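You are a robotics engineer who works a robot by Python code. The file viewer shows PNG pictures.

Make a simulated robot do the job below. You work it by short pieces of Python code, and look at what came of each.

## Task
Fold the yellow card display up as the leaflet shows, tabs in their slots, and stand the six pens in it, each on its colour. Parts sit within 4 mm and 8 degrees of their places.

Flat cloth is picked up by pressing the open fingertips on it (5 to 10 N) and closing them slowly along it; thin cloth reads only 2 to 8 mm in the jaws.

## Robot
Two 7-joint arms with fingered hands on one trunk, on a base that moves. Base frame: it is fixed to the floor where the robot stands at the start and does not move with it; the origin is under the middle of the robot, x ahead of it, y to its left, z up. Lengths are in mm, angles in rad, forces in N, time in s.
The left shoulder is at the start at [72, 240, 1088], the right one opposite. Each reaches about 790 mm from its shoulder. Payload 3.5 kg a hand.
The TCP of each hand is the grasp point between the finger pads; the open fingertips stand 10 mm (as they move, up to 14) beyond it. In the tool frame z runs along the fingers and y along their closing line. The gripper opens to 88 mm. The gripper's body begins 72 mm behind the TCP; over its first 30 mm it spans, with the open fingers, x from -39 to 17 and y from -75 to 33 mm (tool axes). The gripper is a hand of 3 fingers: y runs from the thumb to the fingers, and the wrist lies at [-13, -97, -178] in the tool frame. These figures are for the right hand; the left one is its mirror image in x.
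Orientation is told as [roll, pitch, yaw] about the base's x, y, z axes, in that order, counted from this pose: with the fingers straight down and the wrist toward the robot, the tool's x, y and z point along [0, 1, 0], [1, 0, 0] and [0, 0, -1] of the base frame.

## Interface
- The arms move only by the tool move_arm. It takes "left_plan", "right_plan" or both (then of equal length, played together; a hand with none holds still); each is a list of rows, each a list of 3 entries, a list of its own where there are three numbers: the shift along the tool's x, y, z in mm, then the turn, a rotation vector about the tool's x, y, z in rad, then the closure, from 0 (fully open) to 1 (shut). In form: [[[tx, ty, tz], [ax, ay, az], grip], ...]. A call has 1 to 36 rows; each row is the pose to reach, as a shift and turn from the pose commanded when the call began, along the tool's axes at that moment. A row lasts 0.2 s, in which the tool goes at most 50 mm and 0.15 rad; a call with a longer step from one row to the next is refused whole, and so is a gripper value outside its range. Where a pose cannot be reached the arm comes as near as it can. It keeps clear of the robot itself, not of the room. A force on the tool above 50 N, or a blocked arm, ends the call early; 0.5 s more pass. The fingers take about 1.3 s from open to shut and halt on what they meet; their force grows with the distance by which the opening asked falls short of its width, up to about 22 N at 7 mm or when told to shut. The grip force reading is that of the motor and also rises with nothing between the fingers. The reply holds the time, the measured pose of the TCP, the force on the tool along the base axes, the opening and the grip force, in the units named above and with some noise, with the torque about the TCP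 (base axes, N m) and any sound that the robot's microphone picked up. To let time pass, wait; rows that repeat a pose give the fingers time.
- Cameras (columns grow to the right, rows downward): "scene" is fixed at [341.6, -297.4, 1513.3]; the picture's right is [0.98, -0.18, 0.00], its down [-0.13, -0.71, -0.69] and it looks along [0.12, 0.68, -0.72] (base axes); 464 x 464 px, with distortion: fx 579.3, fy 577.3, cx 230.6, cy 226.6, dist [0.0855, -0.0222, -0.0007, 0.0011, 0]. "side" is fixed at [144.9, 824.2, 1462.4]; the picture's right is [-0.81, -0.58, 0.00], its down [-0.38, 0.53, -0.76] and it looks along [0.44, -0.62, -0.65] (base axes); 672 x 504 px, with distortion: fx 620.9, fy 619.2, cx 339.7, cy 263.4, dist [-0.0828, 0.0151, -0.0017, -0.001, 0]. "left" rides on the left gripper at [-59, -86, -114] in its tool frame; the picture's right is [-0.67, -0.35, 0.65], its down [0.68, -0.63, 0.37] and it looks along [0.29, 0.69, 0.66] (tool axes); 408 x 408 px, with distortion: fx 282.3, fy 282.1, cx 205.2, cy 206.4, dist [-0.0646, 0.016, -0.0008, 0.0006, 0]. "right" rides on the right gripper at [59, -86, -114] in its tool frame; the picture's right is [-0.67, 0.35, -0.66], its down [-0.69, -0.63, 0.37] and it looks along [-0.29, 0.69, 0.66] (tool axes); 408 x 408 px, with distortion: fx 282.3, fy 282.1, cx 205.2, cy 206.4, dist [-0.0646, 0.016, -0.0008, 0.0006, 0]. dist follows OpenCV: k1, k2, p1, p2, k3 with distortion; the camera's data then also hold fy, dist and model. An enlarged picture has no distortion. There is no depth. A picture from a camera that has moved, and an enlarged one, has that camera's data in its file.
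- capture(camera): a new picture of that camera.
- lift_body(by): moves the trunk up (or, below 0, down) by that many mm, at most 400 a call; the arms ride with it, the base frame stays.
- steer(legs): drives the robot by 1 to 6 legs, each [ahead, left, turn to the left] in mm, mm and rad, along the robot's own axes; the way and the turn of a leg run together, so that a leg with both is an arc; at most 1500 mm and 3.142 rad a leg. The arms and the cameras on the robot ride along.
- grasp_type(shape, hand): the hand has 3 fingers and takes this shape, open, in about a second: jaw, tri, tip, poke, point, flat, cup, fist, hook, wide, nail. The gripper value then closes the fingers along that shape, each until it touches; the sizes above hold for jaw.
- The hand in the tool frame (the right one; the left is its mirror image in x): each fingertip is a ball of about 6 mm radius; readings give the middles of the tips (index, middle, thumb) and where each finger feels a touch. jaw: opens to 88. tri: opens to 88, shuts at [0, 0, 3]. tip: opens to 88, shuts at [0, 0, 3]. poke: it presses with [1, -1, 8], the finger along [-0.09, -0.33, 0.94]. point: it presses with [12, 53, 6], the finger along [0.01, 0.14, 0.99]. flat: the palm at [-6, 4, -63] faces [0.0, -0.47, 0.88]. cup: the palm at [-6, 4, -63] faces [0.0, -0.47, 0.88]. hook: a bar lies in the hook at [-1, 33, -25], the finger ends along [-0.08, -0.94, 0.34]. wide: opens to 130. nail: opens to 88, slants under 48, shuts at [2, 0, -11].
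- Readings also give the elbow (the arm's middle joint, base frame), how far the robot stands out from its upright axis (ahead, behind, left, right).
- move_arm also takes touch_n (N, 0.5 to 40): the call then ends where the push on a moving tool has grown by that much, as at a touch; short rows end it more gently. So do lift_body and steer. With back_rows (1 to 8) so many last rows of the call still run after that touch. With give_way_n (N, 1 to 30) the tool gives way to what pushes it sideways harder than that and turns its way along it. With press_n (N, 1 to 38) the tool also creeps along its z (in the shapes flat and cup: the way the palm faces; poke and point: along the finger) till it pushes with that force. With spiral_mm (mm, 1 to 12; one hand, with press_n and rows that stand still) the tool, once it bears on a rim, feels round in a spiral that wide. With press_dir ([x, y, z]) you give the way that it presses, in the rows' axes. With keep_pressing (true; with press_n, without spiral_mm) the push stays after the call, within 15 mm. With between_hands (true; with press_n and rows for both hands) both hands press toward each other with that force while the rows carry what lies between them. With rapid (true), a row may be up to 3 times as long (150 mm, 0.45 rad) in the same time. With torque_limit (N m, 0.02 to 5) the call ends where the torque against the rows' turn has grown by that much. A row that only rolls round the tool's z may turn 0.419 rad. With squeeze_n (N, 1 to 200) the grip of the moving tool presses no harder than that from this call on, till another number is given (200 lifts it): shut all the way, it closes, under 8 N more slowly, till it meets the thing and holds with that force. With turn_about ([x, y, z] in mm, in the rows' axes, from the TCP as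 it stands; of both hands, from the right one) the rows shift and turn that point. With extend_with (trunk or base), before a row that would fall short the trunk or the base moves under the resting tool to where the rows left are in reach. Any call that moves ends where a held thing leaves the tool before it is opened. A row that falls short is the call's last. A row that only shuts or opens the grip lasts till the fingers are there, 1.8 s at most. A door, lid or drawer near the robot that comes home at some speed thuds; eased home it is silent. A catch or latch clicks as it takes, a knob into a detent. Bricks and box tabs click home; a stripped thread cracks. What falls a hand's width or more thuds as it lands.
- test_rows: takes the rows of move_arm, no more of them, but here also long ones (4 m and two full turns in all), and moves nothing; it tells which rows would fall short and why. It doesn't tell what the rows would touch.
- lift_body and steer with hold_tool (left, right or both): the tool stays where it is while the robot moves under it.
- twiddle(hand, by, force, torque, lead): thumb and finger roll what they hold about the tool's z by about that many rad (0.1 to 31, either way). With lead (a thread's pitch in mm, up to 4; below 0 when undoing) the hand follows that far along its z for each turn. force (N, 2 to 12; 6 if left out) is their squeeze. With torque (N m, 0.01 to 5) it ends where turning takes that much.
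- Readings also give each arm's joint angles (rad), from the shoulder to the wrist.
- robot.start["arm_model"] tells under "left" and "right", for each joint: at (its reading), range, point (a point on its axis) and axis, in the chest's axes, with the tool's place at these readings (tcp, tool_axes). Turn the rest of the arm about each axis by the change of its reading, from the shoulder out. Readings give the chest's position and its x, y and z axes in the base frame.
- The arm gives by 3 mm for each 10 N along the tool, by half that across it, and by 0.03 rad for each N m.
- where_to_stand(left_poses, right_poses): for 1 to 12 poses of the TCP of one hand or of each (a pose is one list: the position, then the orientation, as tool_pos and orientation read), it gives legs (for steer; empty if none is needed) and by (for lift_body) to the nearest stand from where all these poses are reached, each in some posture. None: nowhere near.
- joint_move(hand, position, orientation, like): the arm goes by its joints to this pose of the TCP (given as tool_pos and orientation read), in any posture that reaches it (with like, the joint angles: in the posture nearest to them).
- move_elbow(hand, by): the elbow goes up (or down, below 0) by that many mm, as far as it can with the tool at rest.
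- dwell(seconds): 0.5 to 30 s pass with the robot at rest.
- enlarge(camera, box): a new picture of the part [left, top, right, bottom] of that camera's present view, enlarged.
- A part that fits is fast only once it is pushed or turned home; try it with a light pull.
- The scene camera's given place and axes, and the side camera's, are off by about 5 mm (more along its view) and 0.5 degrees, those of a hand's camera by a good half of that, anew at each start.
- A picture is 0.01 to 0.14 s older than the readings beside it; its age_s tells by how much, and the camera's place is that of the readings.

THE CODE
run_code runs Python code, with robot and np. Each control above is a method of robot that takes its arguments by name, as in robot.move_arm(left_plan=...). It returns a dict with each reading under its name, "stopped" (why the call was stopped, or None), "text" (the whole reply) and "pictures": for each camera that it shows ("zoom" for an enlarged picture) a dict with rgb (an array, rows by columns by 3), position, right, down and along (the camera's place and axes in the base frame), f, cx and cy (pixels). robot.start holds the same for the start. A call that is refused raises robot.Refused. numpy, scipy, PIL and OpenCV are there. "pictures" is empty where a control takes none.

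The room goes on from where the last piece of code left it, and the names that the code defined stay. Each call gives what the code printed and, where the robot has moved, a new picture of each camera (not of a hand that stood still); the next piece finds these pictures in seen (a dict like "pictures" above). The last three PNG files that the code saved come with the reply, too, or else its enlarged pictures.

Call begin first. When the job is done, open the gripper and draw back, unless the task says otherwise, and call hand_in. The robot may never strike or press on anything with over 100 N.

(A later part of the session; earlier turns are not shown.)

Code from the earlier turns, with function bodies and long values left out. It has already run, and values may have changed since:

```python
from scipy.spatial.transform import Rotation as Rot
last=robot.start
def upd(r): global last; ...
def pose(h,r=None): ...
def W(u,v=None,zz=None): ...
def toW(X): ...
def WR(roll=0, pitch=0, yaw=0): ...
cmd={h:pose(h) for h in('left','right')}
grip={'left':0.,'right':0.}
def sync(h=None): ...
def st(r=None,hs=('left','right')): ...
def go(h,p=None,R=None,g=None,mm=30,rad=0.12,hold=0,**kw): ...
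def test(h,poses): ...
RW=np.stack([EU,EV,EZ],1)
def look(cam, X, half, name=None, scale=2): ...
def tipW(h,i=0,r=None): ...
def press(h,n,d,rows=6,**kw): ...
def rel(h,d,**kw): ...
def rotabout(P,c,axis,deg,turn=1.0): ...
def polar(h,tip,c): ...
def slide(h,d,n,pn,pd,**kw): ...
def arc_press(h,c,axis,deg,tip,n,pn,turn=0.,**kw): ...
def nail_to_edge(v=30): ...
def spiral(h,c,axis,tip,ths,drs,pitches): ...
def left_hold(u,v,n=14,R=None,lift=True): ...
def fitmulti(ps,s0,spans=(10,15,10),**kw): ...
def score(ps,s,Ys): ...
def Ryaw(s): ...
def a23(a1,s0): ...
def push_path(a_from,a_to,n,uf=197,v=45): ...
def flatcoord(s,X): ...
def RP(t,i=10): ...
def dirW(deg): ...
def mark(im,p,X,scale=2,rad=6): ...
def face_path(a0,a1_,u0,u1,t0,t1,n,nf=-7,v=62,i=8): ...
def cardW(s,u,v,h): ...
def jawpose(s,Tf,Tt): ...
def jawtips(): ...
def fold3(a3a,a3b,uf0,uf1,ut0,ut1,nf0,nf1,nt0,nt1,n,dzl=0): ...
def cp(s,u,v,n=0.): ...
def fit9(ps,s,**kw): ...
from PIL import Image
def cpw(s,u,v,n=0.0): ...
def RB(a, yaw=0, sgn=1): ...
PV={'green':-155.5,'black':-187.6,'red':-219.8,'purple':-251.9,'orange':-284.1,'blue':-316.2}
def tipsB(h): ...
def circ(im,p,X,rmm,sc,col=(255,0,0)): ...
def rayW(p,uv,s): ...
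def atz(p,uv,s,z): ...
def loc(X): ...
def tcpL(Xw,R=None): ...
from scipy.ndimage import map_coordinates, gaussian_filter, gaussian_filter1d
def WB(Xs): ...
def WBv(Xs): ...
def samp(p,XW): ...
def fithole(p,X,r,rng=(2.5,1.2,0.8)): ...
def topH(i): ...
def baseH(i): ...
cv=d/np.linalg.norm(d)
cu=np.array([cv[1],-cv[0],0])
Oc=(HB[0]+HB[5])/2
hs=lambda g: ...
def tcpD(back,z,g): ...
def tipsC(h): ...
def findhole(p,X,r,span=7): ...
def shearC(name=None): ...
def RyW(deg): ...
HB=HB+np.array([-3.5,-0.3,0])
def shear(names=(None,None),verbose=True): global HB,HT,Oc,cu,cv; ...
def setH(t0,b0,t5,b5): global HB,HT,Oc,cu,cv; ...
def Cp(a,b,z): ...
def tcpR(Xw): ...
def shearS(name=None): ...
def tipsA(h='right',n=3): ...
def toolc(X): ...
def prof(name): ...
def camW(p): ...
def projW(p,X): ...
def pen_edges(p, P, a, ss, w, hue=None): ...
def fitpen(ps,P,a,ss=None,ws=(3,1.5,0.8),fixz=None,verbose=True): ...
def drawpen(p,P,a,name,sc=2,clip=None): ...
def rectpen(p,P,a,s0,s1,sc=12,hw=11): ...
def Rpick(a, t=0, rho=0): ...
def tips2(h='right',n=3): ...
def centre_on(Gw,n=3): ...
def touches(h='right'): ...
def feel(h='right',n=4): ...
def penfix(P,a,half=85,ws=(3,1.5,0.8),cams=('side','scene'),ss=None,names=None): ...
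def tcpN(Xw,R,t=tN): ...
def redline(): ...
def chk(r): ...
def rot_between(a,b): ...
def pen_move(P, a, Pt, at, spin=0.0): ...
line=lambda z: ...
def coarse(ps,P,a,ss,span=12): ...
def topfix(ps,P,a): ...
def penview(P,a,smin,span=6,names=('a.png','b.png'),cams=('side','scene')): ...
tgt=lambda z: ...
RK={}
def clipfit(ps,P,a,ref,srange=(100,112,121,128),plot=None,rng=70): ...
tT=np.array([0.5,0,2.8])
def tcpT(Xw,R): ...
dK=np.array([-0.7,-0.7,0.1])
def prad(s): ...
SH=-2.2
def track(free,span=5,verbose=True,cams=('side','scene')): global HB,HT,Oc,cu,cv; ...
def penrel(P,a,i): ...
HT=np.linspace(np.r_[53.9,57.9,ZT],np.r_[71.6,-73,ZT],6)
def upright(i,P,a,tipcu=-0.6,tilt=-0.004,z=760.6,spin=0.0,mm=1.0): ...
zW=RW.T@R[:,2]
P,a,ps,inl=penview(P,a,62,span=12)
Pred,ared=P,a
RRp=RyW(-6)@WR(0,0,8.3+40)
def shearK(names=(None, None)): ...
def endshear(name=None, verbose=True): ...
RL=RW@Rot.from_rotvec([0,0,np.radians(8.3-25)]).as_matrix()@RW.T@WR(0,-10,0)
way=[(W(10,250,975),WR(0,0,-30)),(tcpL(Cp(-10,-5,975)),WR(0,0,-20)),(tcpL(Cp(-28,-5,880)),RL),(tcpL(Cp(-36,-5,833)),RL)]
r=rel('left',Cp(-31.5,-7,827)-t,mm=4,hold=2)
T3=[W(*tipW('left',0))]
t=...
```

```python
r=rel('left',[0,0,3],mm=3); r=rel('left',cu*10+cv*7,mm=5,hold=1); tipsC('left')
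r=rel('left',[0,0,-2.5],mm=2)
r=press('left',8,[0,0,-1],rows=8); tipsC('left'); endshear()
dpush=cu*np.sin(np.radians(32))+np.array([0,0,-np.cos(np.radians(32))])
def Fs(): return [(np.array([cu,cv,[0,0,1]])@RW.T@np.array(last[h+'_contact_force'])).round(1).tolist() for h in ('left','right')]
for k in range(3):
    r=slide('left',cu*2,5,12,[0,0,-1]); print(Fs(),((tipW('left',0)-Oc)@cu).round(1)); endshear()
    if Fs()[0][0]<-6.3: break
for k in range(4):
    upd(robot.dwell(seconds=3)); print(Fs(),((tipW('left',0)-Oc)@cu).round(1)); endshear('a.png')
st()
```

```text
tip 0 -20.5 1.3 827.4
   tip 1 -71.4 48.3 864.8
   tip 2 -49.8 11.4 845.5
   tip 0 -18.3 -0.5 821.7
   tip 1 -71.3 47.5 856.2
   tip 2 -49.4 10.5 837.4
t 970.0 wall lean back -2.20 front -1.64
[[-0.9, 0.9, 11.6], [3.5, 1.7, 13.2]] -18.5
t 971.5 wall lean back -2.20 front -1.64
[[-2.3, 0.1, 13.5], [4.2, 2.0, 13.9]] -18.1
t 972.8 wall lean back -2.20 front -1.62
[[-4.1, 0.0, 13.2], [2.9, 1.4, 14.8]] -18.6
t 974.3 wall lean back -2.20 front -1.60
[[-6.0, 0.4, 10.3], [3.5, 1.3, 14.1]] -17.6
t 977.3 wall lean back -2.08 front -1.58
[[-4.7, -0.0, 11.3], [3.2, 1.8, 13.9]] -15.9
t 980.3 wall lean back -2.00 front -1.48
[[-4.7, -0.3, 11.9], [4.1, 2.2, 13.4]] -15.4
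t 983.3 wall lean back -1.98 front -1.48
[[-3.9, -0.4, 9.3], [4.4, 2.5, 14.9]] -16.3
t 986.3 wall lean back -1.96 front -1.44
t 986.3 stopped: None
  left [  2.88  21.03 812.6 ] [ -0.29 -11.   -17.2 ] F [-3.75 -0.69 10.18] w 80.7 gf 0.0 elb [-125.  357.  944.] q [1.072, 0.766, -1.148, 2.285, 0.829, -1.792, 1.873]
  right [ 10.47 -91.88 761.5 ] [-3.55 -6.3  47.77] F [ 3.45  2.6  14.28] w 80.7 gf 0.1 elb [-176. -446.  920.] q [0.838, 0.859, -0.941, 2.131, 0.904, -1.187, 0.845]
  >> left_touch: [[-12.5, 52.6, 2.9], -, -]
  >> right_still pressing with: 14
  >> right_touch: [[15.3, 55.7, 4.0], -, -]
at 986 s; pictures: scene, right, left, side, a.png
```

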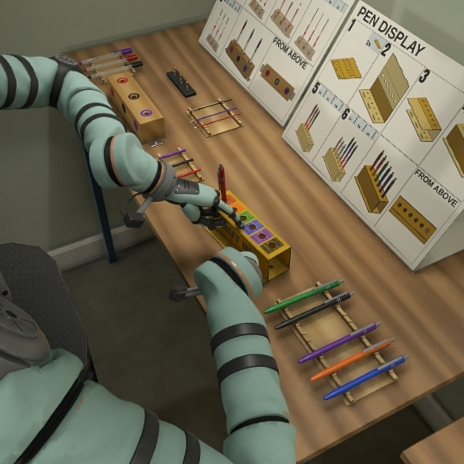

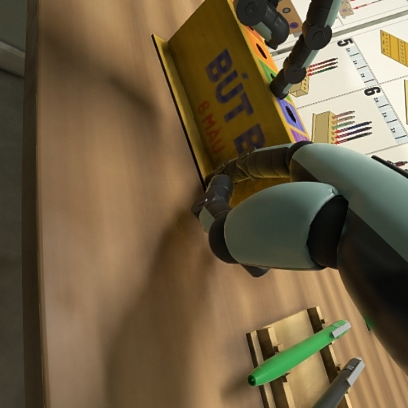

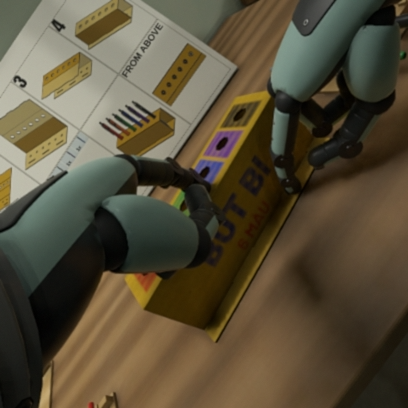

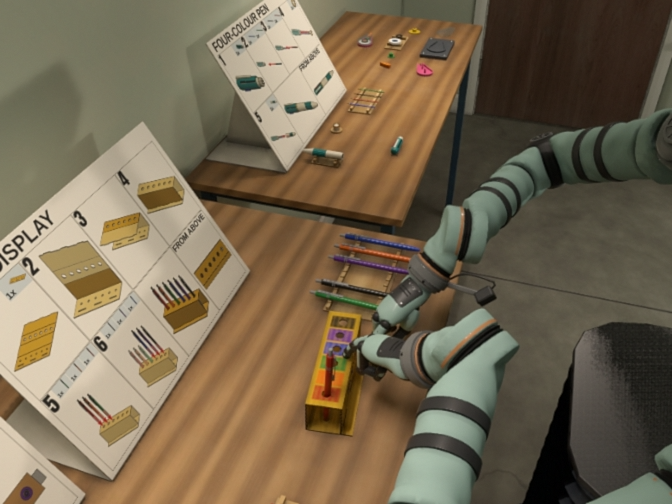

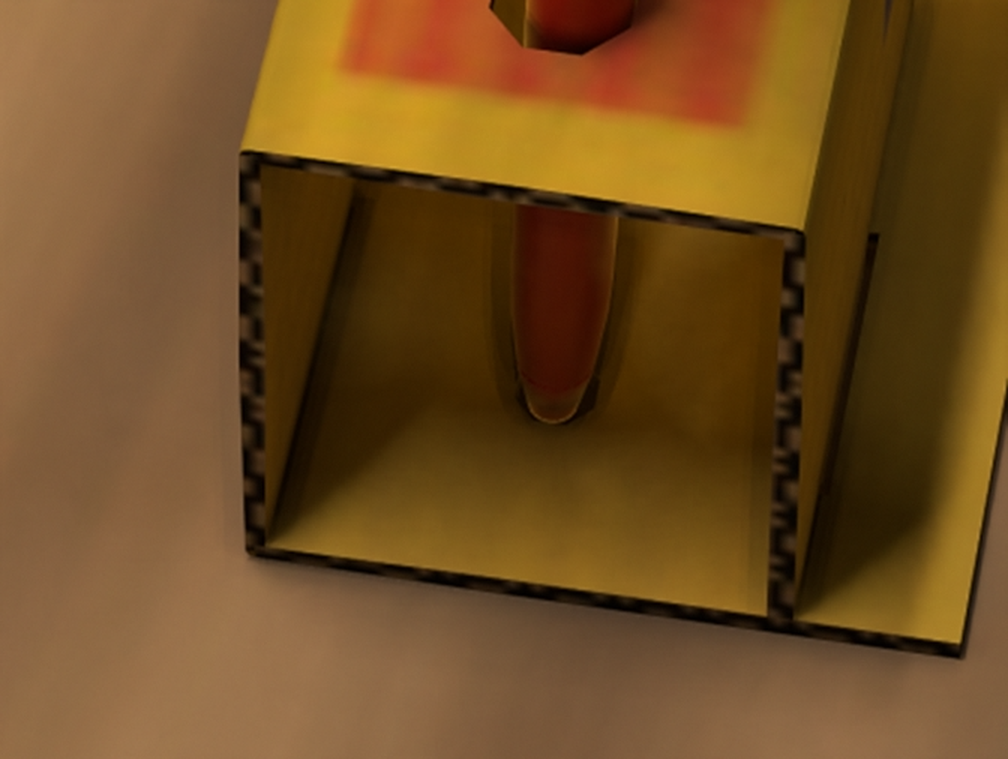

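```python
def creep(n,Ft=6.5):
    for k in range(n):
        f=Fs()[0]; d=float(np.clip((Ft+f[0])*0.7,0,2.0))
        r=slide('left',cu*d,5,13,[0,0,-1]); 
        snd=[x for x in r if 'heard' in x]
        r2=robot.dwell(seconds=3); upd(r2); snd+=[x for x in r2 if 'heard' in x]
        s=endshear('a.png',verbose=False); tu=(tipW('left',0)-Oc)@cu
        print(last['time'],Fs(),'tip %.1f'%tu,'lean %.2f %.2f'%tuple(s),r['stopped'],snd)
        if snd or r['stopped'] or np.mean(s)>-0.1 or tu>5: break
creep(9)
tipsC('right')
```

```text
990.8 [[-3.8, -0.1, 11.9], [4.0, 1.5, 12.8]] tip -16.2 lean -1.90 -1.36 None []
995.2 [[-6.0, -0.6, 12.8], [3.3, 1.6, 13.2]] tip -12.9 lean -1.80 -1.28 None []
999.7 [[-5.2, -0.1, 13.7], [2.7, 0.9, 12.9]] tip -12.7 lean -1.70 -1.24 None []
1004.0 [[-3.9, -1.4, 14.5], [2.8, 0.7, 13.7]] tip -11.5 lean -1.66 -1.18 None []
1008.5 [[-4.3, -0.4, 11.1], [1.9, 1.8, 13.8]] tip -9.2 lean -1.56 -1.18 None []
1012.7 [[-7.4, 1.7, 11.8], [2.7, -0.6, 13.9]] tip -9.3 lean -1.44 -1.16 None []
1017.0 [[-4.1, 0.1, 13.4], [1.8, 0.8, 13.9]] tip -8.6 lean -1.32 -1.14 None []
1021.5 [[-5.8, 0.0, 14.0], [1.5, -0.5, 14.0]] tip -5.3 lean -1.24 -1.12 None []
1025.7 [[-4.6, -0.2, 11.7], [0.8, -0.6, 15.1]] tip -5.3 lean -1.16 -1.12 None []
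   tip 0 -33.8 -37.8 766.1
   tip 1 -72.5 -91.3 808.3
   tip 2 -58.8 -52.2 785.0
at 1026 s; pictures: scene, right, left, side, a.png
```

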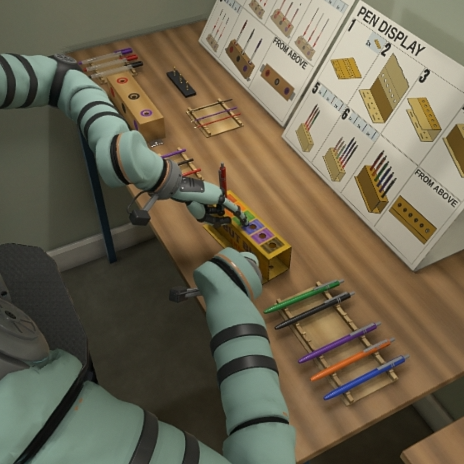

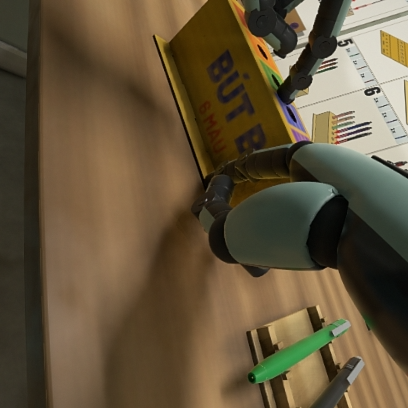

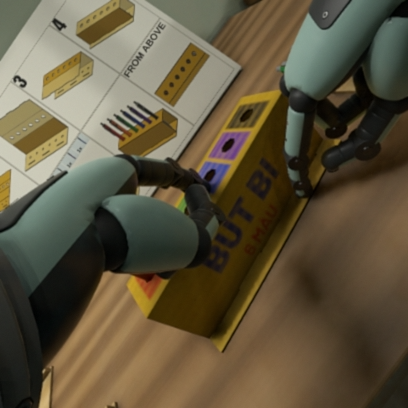

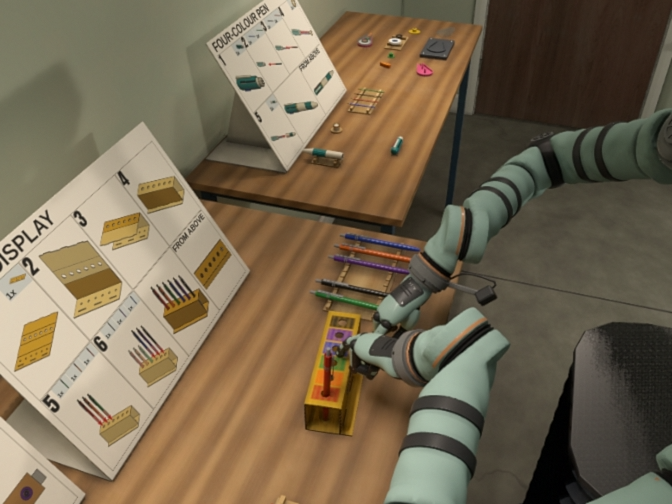

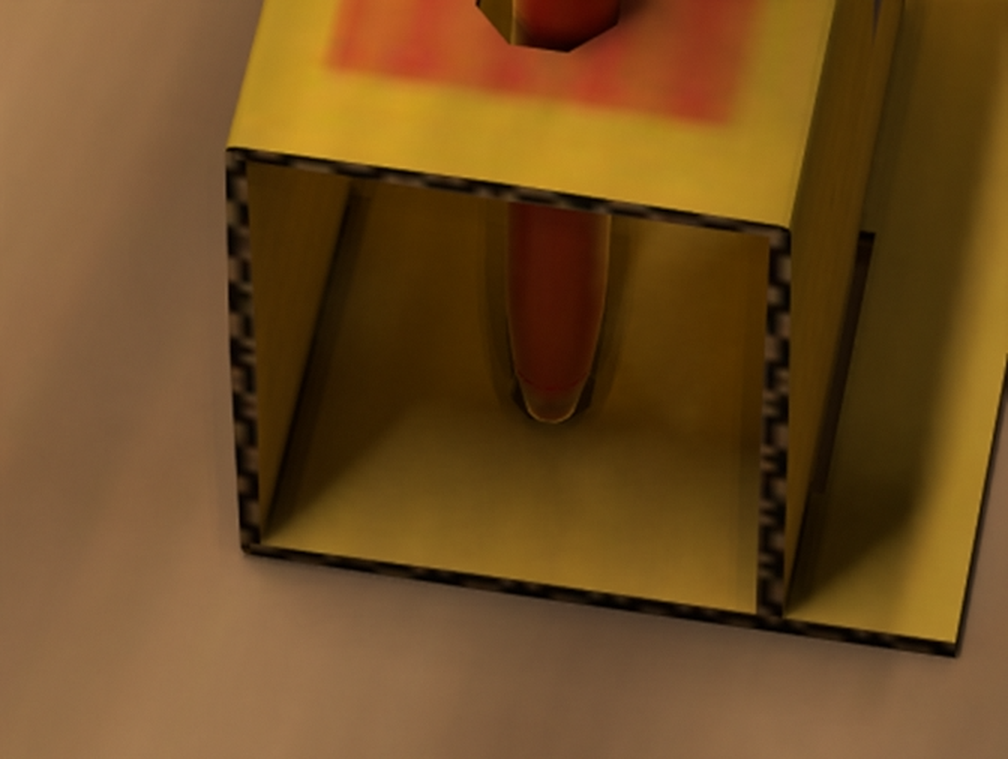

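```python
def reset_left():
    r=slide('left',-cu*3,4,6,[0,0,-1]); r=rel('left',[0,0,9],mm=2,hold=1)
    t=tipW('left',0); r=rel('left',Cp(-21.5,0,828)-t,mm=5,hold=1)
    endshear()
    r=rel('left',[0,0,-3],mm=2)
    r=press('left',10,[0,0,-1],rows=8); tipsC('left')
    for k in range(3): r=slide('left',cu*2,4,13,[0,0,-1])
reset_left()
creep(9)
```

```text
t 1030.5 wall lean back -1.32 front -1.24
   tip 0 -19.6 -1.5 821.4
   tip 1 -72.1 45.1 856.4
   tip 2 -50.1 8.0 837.8
1041.4 [[-7.3, 0.7, 11.8], [1.9, -0.3, 13.7]] tip -15.1 lean -1.00 -1.06 None []
1045.8 [[-5.1, 0.5, 12.5], [1.6, 0.3, 14.5]] tip -15.0 lean -0.96 -1.06 None []
1050.3 [[-4.4, 0.6, 12.8], [2.0, -0.2, 13.5]] tip -14.9 lean -0.92 -0.96 None []
1054.6 [[-6.2, -0.2, 14.5], [1.5, 1.3, 14.4]] tip -15.9 lean -0.80 -0.92 None []
1058.7 [[-5.4, 1.5, 13.2], [1.7, 0.7, 14.1]] tip -14.8 lean -2.58 -0.88 None []
1063.2 [[-3.6, 0.3, 13.9], [0.3, -0.8, 14.3]] tip -12.5 lean -2.58 -0.84 None []
1067.5 [[-5.0, -0.4, 14.6], [1.7, 0.5, 14.6]] tip -11.5 lean -2.52 -0.78 None []
1071.9 [[-7.5, 0.3, 12.5], [1.3, 1.0, 14.0]] tip -9.7 lean -2.46 -0.72 None []
1076.3 [[-5.2, -1.0, 12.8], [1.1, 0.1, 13.5]] tip -7.9 lean -2.42 -0.68 None []
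at 1076 s; pictures: scene, left, side, a.png
```

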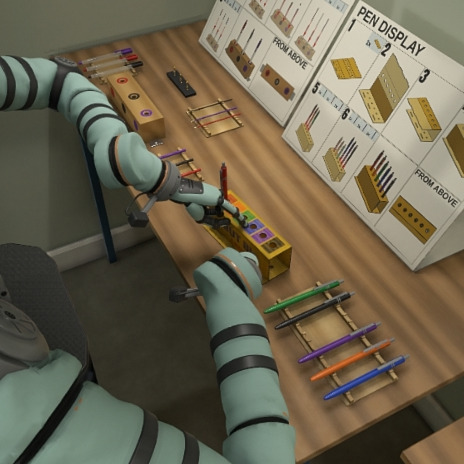

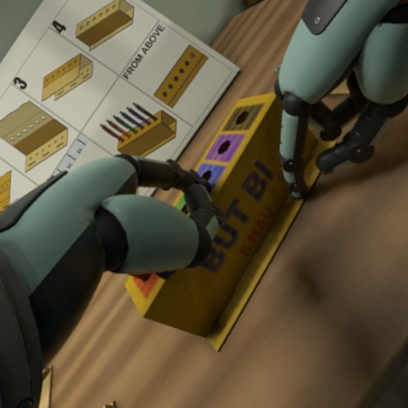

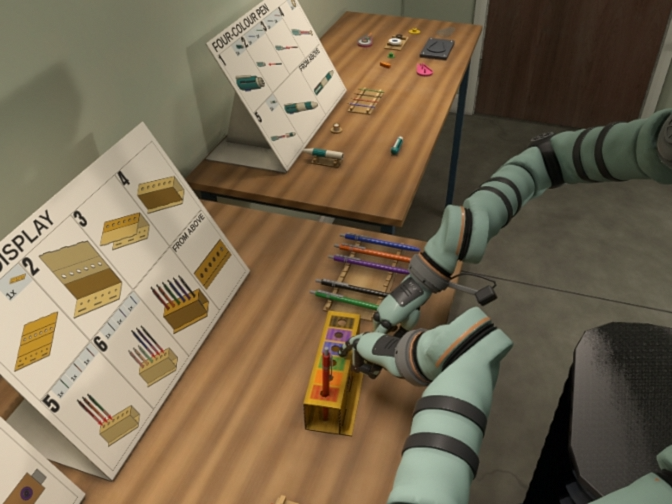

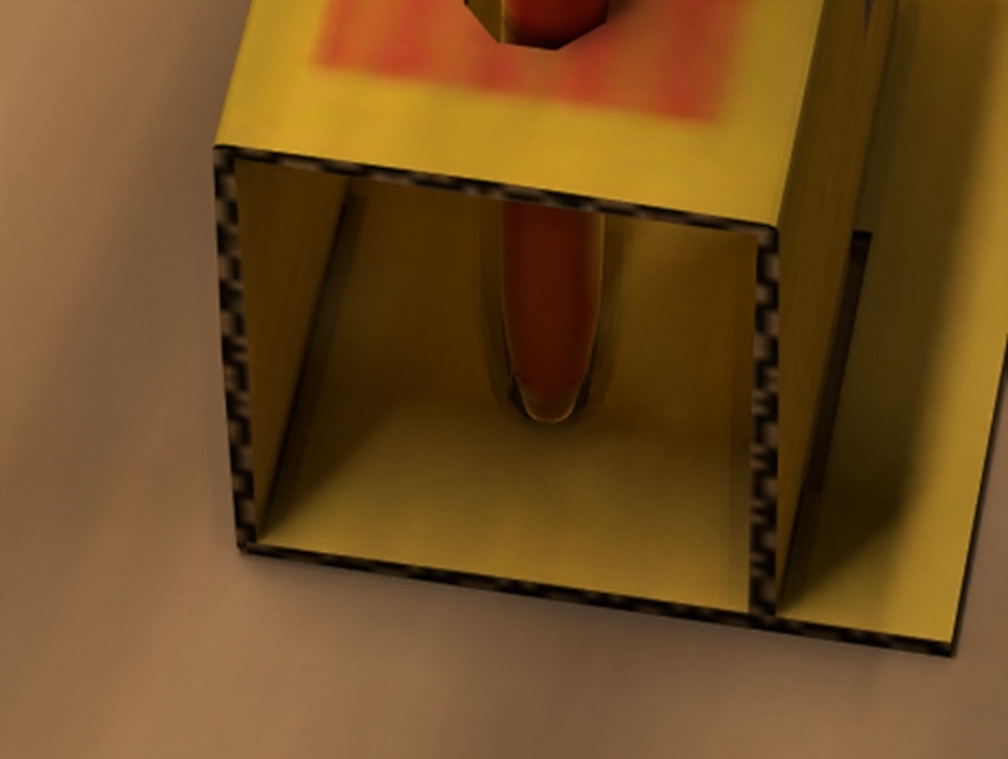

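```python
r=slide('left',-cu*3,4,6,[0,0,-1]); r=rel('left',[0,0,10],mm=2,hold=1)
r=rel('left',[0,0,25],mm=8)
r=rel('left',-cu*25+[0,0,25],mm=10)
r=press('right',3,[0,0,-1],rows=8); print(Fs())
r=rel('right',np.array([0,0,8])-cu*0.5,mm=1.5); print(Fs())
r=rel('right',np.array([0,0,50])-cu*20-cv*20,mm=12)
for p_,R_ in [(tcpL(Cp(-10,-5,975)),WR(0,0,-20)),(W(10,250,975),WR(0,0,-30)),(W(-60,350,930),WR(0,0,-45))]:
    r=go('left',p_,R_,mm=25)
sync('right')
r=go('right',W(0,-160,900),RRp)
r=robot.grasp_type(shape='tip',hand='right'); upd(r); sync('right'); grip['right']=0.0
r=go('right',W(100,-284,880),RB(-12),g=0.81); st()
track([1,2,3,4,5]); shearK((None,'c.png'))
P,a,ps,inl=penview(Pred,ared,62,span=12); penrel(P,a,0); print(clipfit(ps,P,a,-cu))
```

```text
[[-0.8, 0.2, 1.1], [0.2, -0.4, 1.8]]
[[0.2, -0.1, 0.0], [0.8, -0.5, -0.6]]
t 1097.7 stopped: None
  left [-62.58 351.07 931.2 ] [ -0.11   0.92 -44.65] F [-0.28 -0.54  1.1 ] w 0.1 gf 0.0 elb [-362.  500.  969.] q [0.052, 1.164, 0.586, 2.164, 2.222, -1.836, 0.264]
  right [ 100.23 -285.54  878.7 ] [11.97  0.11 90.34] F [-0.42  0.66  0.  ] w 17.1 gf 0.2 elb [-129. -462. 1036.] q [1.223, 1.065, -0.799, 1.243, 2.634, -1.906, -0.483]
  >> right joints allow a turn about the tool's z of: [3.491, -0.349]
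display [65.09 -7.01] yaw 7.92 n 7 maxres 0.86
scene shear cu -0.64 cv -0.17 0.09 0.08
tip [ 54.99  57.62 760.14] axis [-3.8 -1. ] inl [78, 71] ds [ 0.25 -0.25]
  rel base hole: tip [-1.13, -0.35] top [-3.34, -0.61] mid [-3.96, -0.69] tipz 760.14 tilt 2.24
(2.5, array([-0.98, -0.18, -0.04]), array([9.5, 1.5]))
at 1098 s; pictures: scene, right, left, side, c.png, a.png, b.png
```

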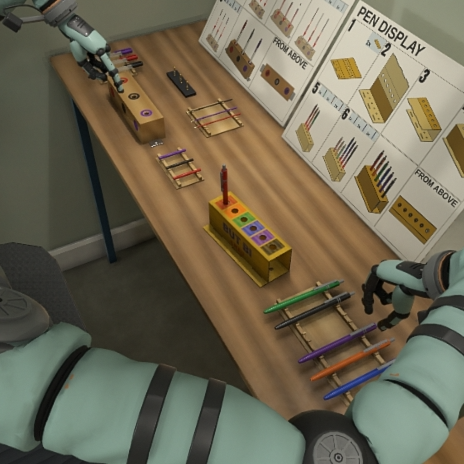

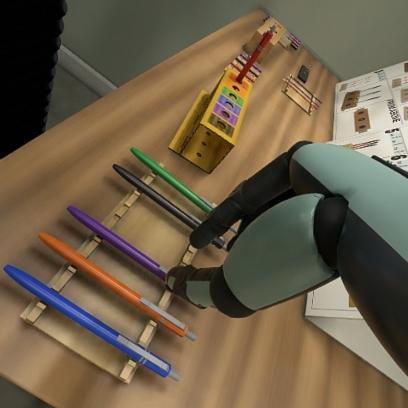

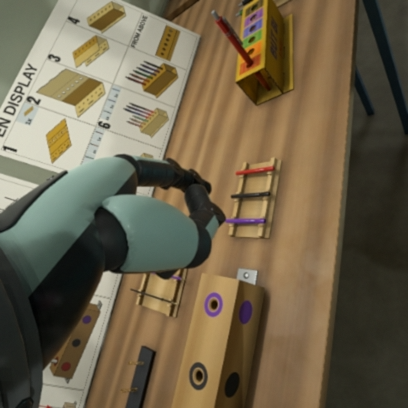

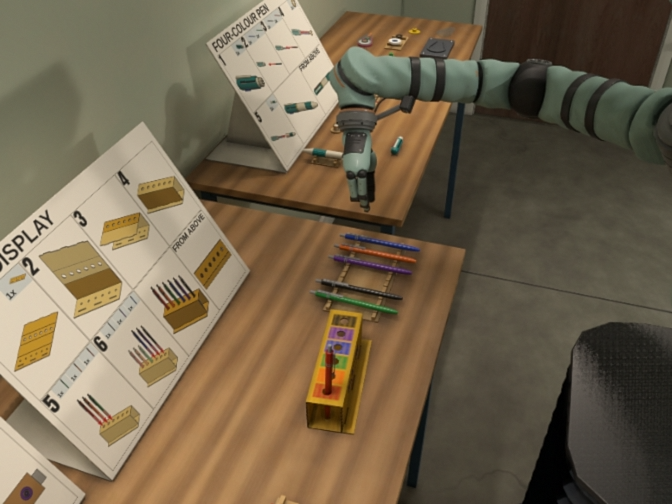

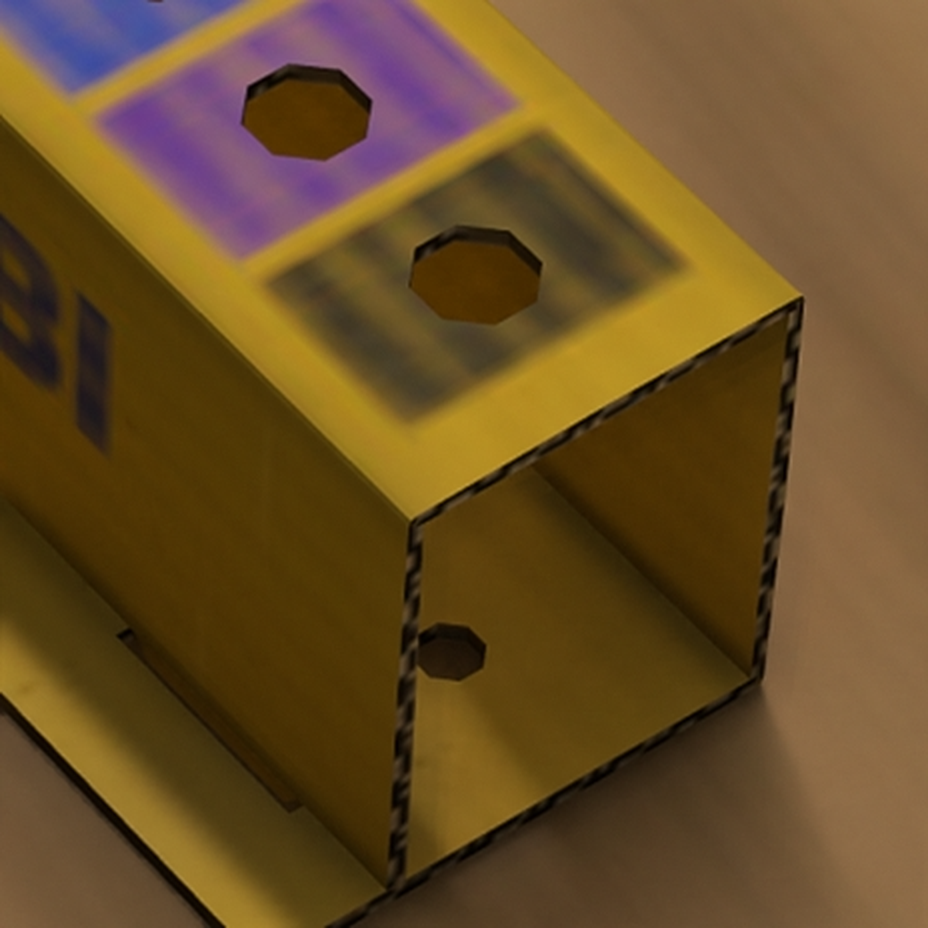

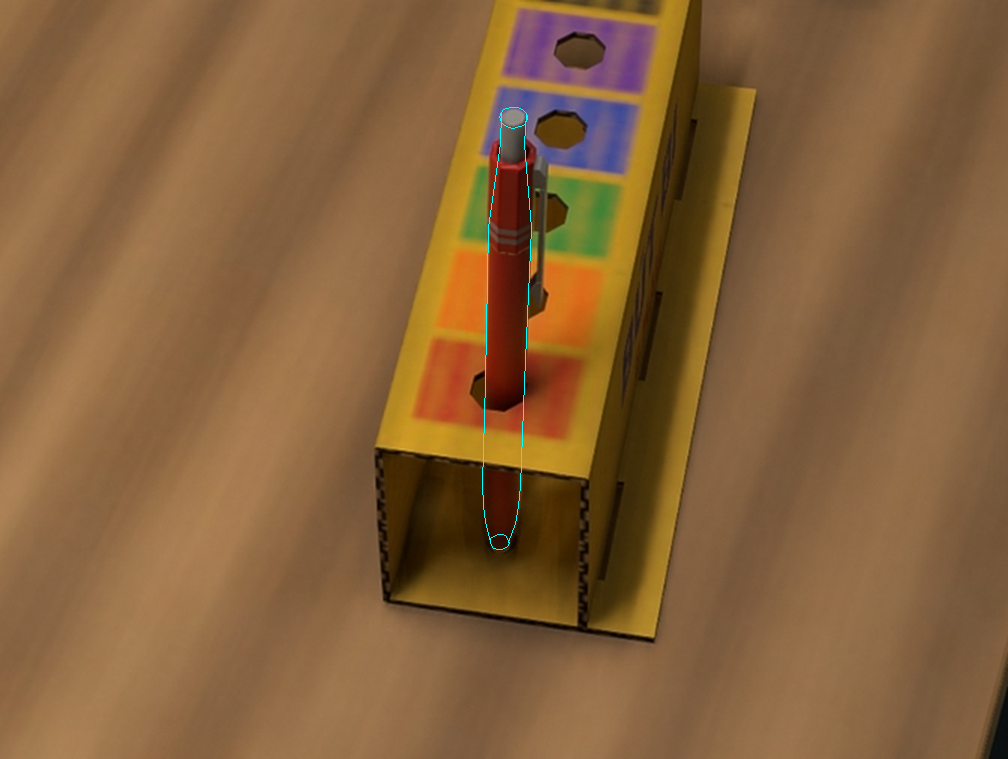

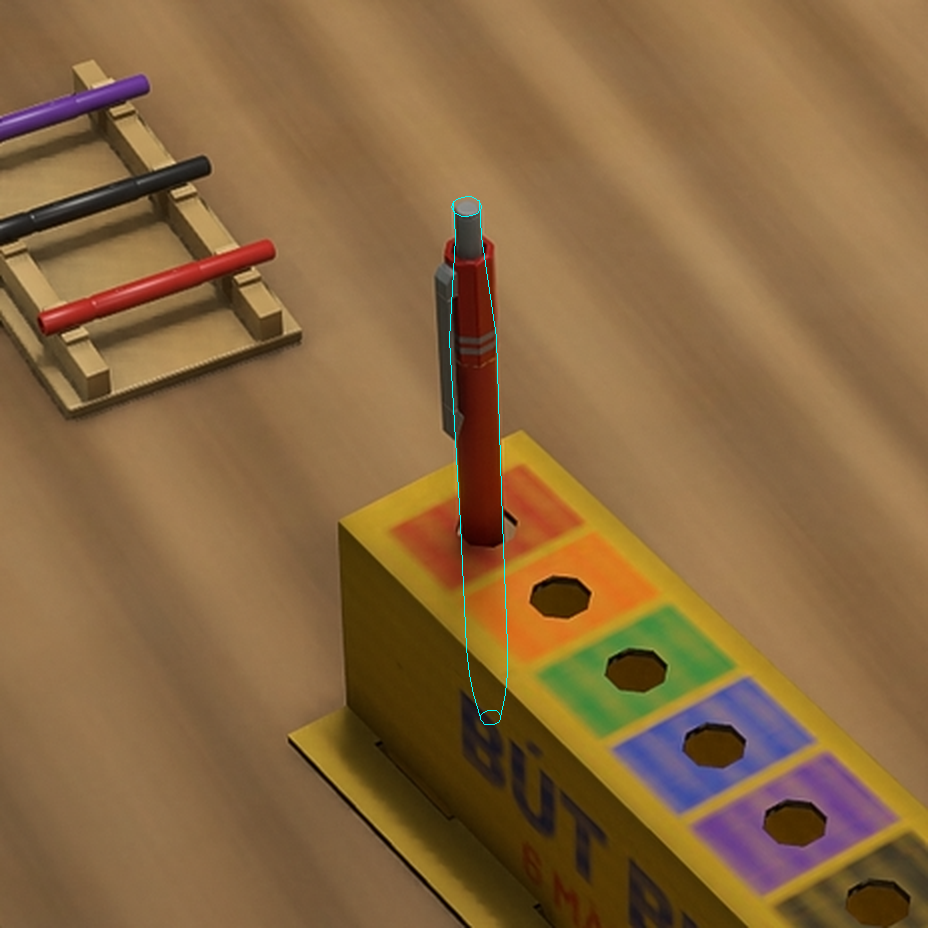

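```python
SH=-0.5; track([1,2,3,4,5]); penrel(P,a,0); PENS={0:(P,a)}
def rackpen(P,a,names=None,span=5):
    pp=[look('side',W(*(P+a*74)),100),look('scene',W(*(P+a*74)),85)]
    ss=np.r_[np.arange(3,88,1.5),np.arange(140,146.1,0.5)]
    P,a=coarse(pp,P,a,ss,span); P,a,inl=fitpen(pp,P,a,ss=ss,ws=(1,0.7))
    cl=clipfit(pp,P,a,np.array([0,0,1.])); print('clip',cl[0],cl[2])
    if names: drawpen(pp[0],P,a,names[0],1.5,cl[1]); drawpen(pp[1],P,a,names[1],2,cl[1])
    return P,a,cl,inl
CLH=7.2; CL0=91; CL1=133
def pick(P,a,s=81,t=12,rho=0):
    global dK
    dK=np.array([-1,-2.3,-1.2]); Rk=Rpick(a,t,rho); zk=RW.T@Rk[:,2]
    G=P+a*s+zk*0.6
    chk(go('right',tcpT(G+[0,0,60],Rk),Rk,g=0.81,squeeze_n=5))
    chk(go('right',tcpT(G+[0,0,19],Rk),Rk,mm=15,hold=2))
    def err():
        p,R=pose('right'); e1=G-(toW(p+R@tT)+dK); e2,T=centre_on(G,n=2); return (e1+e2)/2
    e=err(); chk(rel('right',e+[0,0,4],mm=5,hold=1,touch_n=4))
    e=err(); chk(rel('right',e,mm=2,hold=1,touch_n=4))
    e=err(); print('err',e.round(1),last.get('right_touch'))
    if abs(e[2])>0.6 or abs(e[1])>1.0: chk(rel('right',e*0.8,mm=2,hold=1)); print('err',err().round(1))
    go('right',g=1.0,hold=3,squeeze_n=5)
    chk(rel('right',[0,0,4],mm=2,hold=1))
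    return feel(n=4)
P,a=RK['orange']; P=np.array([10.7,PV['orange'],776.4]); a=np.array([1.,0,0])
f=pick(P,a); st(hs=('right',))
P,a,cl,inl=rackpen(P+[0,0,4],a,('a.png','b.png'))
p=look('right',W(*(P+a*75)),35,'c.png')
```

```text
display [63.41 -7.19] yaw 7.93 n 7 maxres 0.79
  rel base hole: tip [0.57, -0.4] top [-1.64, -0.66] mid [-2.26, -0.74] tipz 760.14 tilt 2.24
err [ 0.8  1.  -0.8] None
err [-1.7 -1.2 -0.8]
t 1108.1 touch [[1.0, 5.1, 2.9], [-0.0, -4.6, 2.2]] tips [[0.0, 7.9, 3.1], [0.6, -9.8, 2.5]] dz [-0.23 -0.27] w 7.0 gf 5.3
t 1108.1 stopped: None
  right [  94.21 -281.71  783.9 ] [12.03  0.06 90.17] F [-0.08 -0.56  0.14] w 7.0 gf 5.3 elb [-134. -453.  985.] q [1.07, 0.956, -0.778, 1.183, 2.452, -1.773, -0.654]
  >> right_touch: [[1.3, 5.2, 2.6], -, [-0.3, -4.7, 2.8]]
pen tip [  10.71 -286.21  782.96] axis [ 1.    0.03 -0.02] inl [127, 115] med 0.10
clip -1.0 [ 0. -2.]
at 1108 s; pictures: scene, right, side, a.png, b.png, c.png
```

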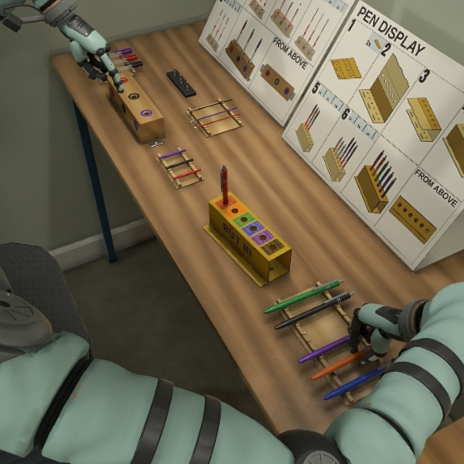

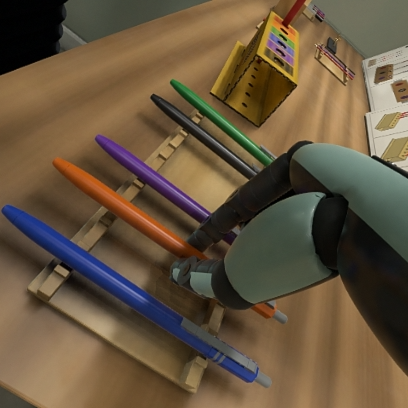

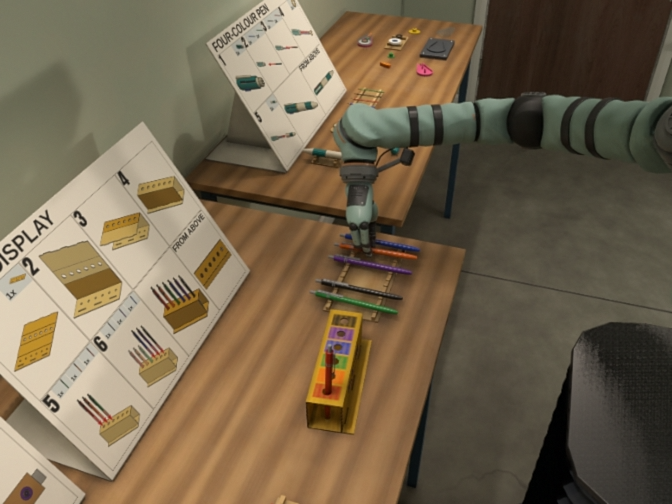

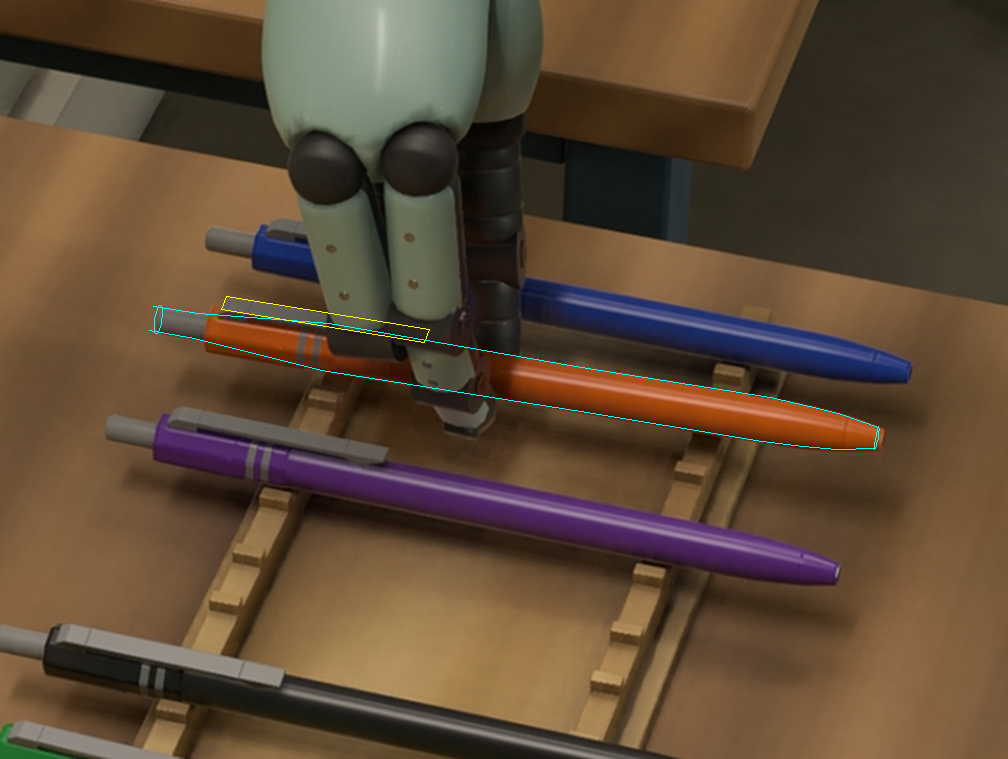

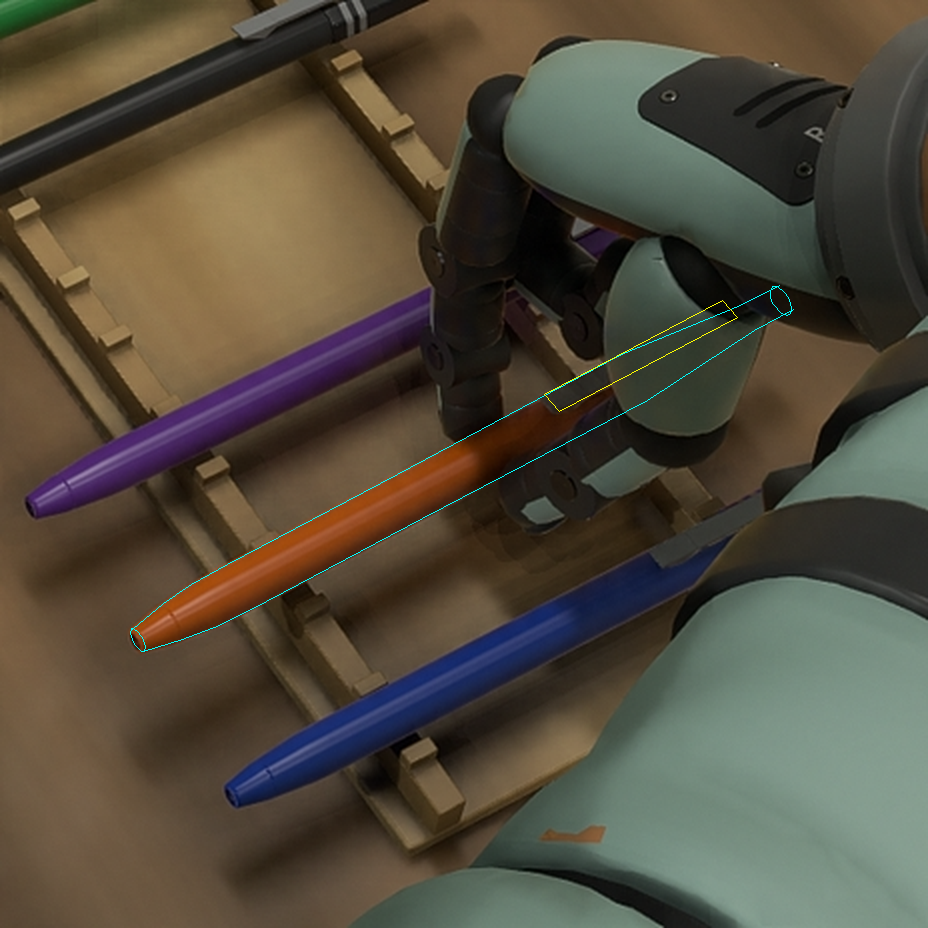

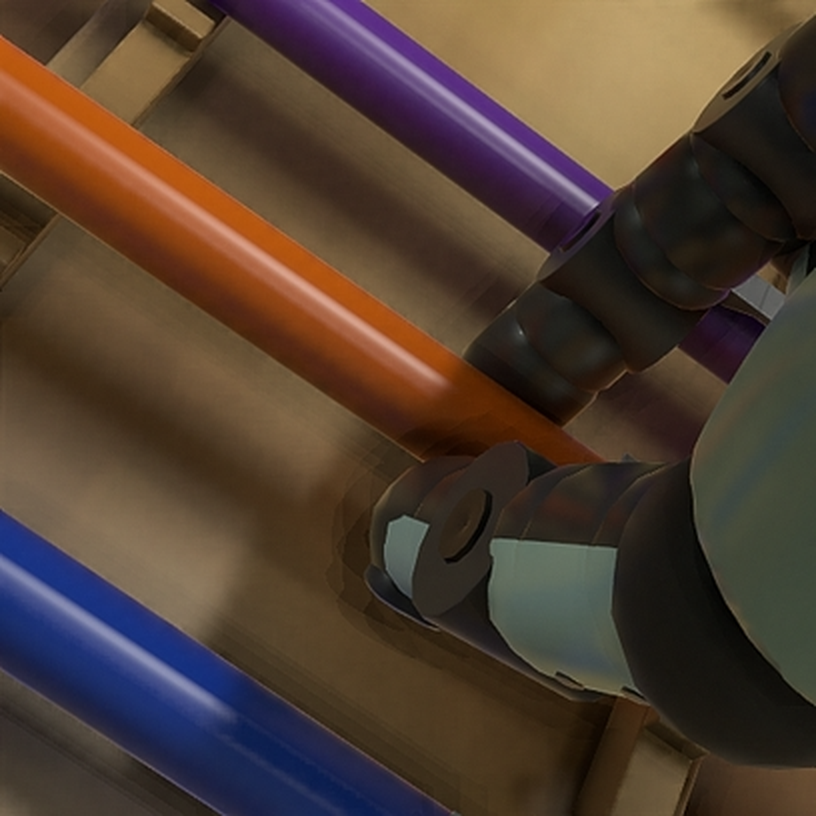

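```python
def inhand(P,a,c=None):
    p,R=cmd['right']; Rw=RW.T@R; return Rw.T@(P-toW(p)),Rw.T@a,(Rw.T@c if c is not None else None)
def predict(H,pR=None):
    p,R=cmd['right'] if pR is None else pR; Rw=RW.T@R; return toW(p)+Rw@H[0],Rw@H[1]
def dyaw(): return np.degrees(np.arctan2(cu[1],cu[0]))
def carry(i,H,delta=16):
    chk(rel('right',[0,0,12],mm=4)); chk(rel('right',[0,0,100],mm=20))
    v=toW(cmd['right'][0])[1]
    chk(go('right',W(60,min(v+60,-150),945),RB(25,10),mm=20,rad=0.08))
    Ri=RB(78,dyaw()+delta); Rw=RW.T@Ri
    Pt=HT[i]+[0,0,16]; pos=lambda X:W(*(X-Rw@H[0]))
    chk(go('right',pos(Pt-cv*25+[0,0,20]),Ri,mm=20,rad=0.08))
    chk(go('right',pos(Pt),Ri,mm=10,hold=2))
    print(last.get('right_touch'),last['right_grip_width'],last['right_joint angles'])
    P,a=predict(H); track(list(range(i+1,6)) if i<5 else [5])
    P,a,ps,inl=penview(P,a,2,span=10); penrel(P,a,i); cl=clipfit(ps,P,a,-cu); print('clip',cl[0],cl[2])
    return P,a,cl,inl
H=inhand(P,a,cl[1])
P,a,cl,inl=carry(1,H)
```

```text
[[0.7, 6.0, 2.5], None, [1.4, -5.0, 2.0]] 6.2 [0.724, 0.457, -0.654, 2.117, 0.833, -0.805, -1.101]
display [63.4  -7.27] yaw 7.94 n 4 maxres 0.30
tip [ 51.31  36.34 836.6 ] axis [ 2.  -0.8] inl [102, 79] ds [2.75 1.85]
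  rel base hole: tip [-7.37, 6.2] top [-6.3, 5.61] mid [-6.0, 5.44] tipz 836.60 tilt 1.23
clip 14.5 [13.5 14.5]
at 1117 s; pictures: scene, right, side, a.png, b.png
```

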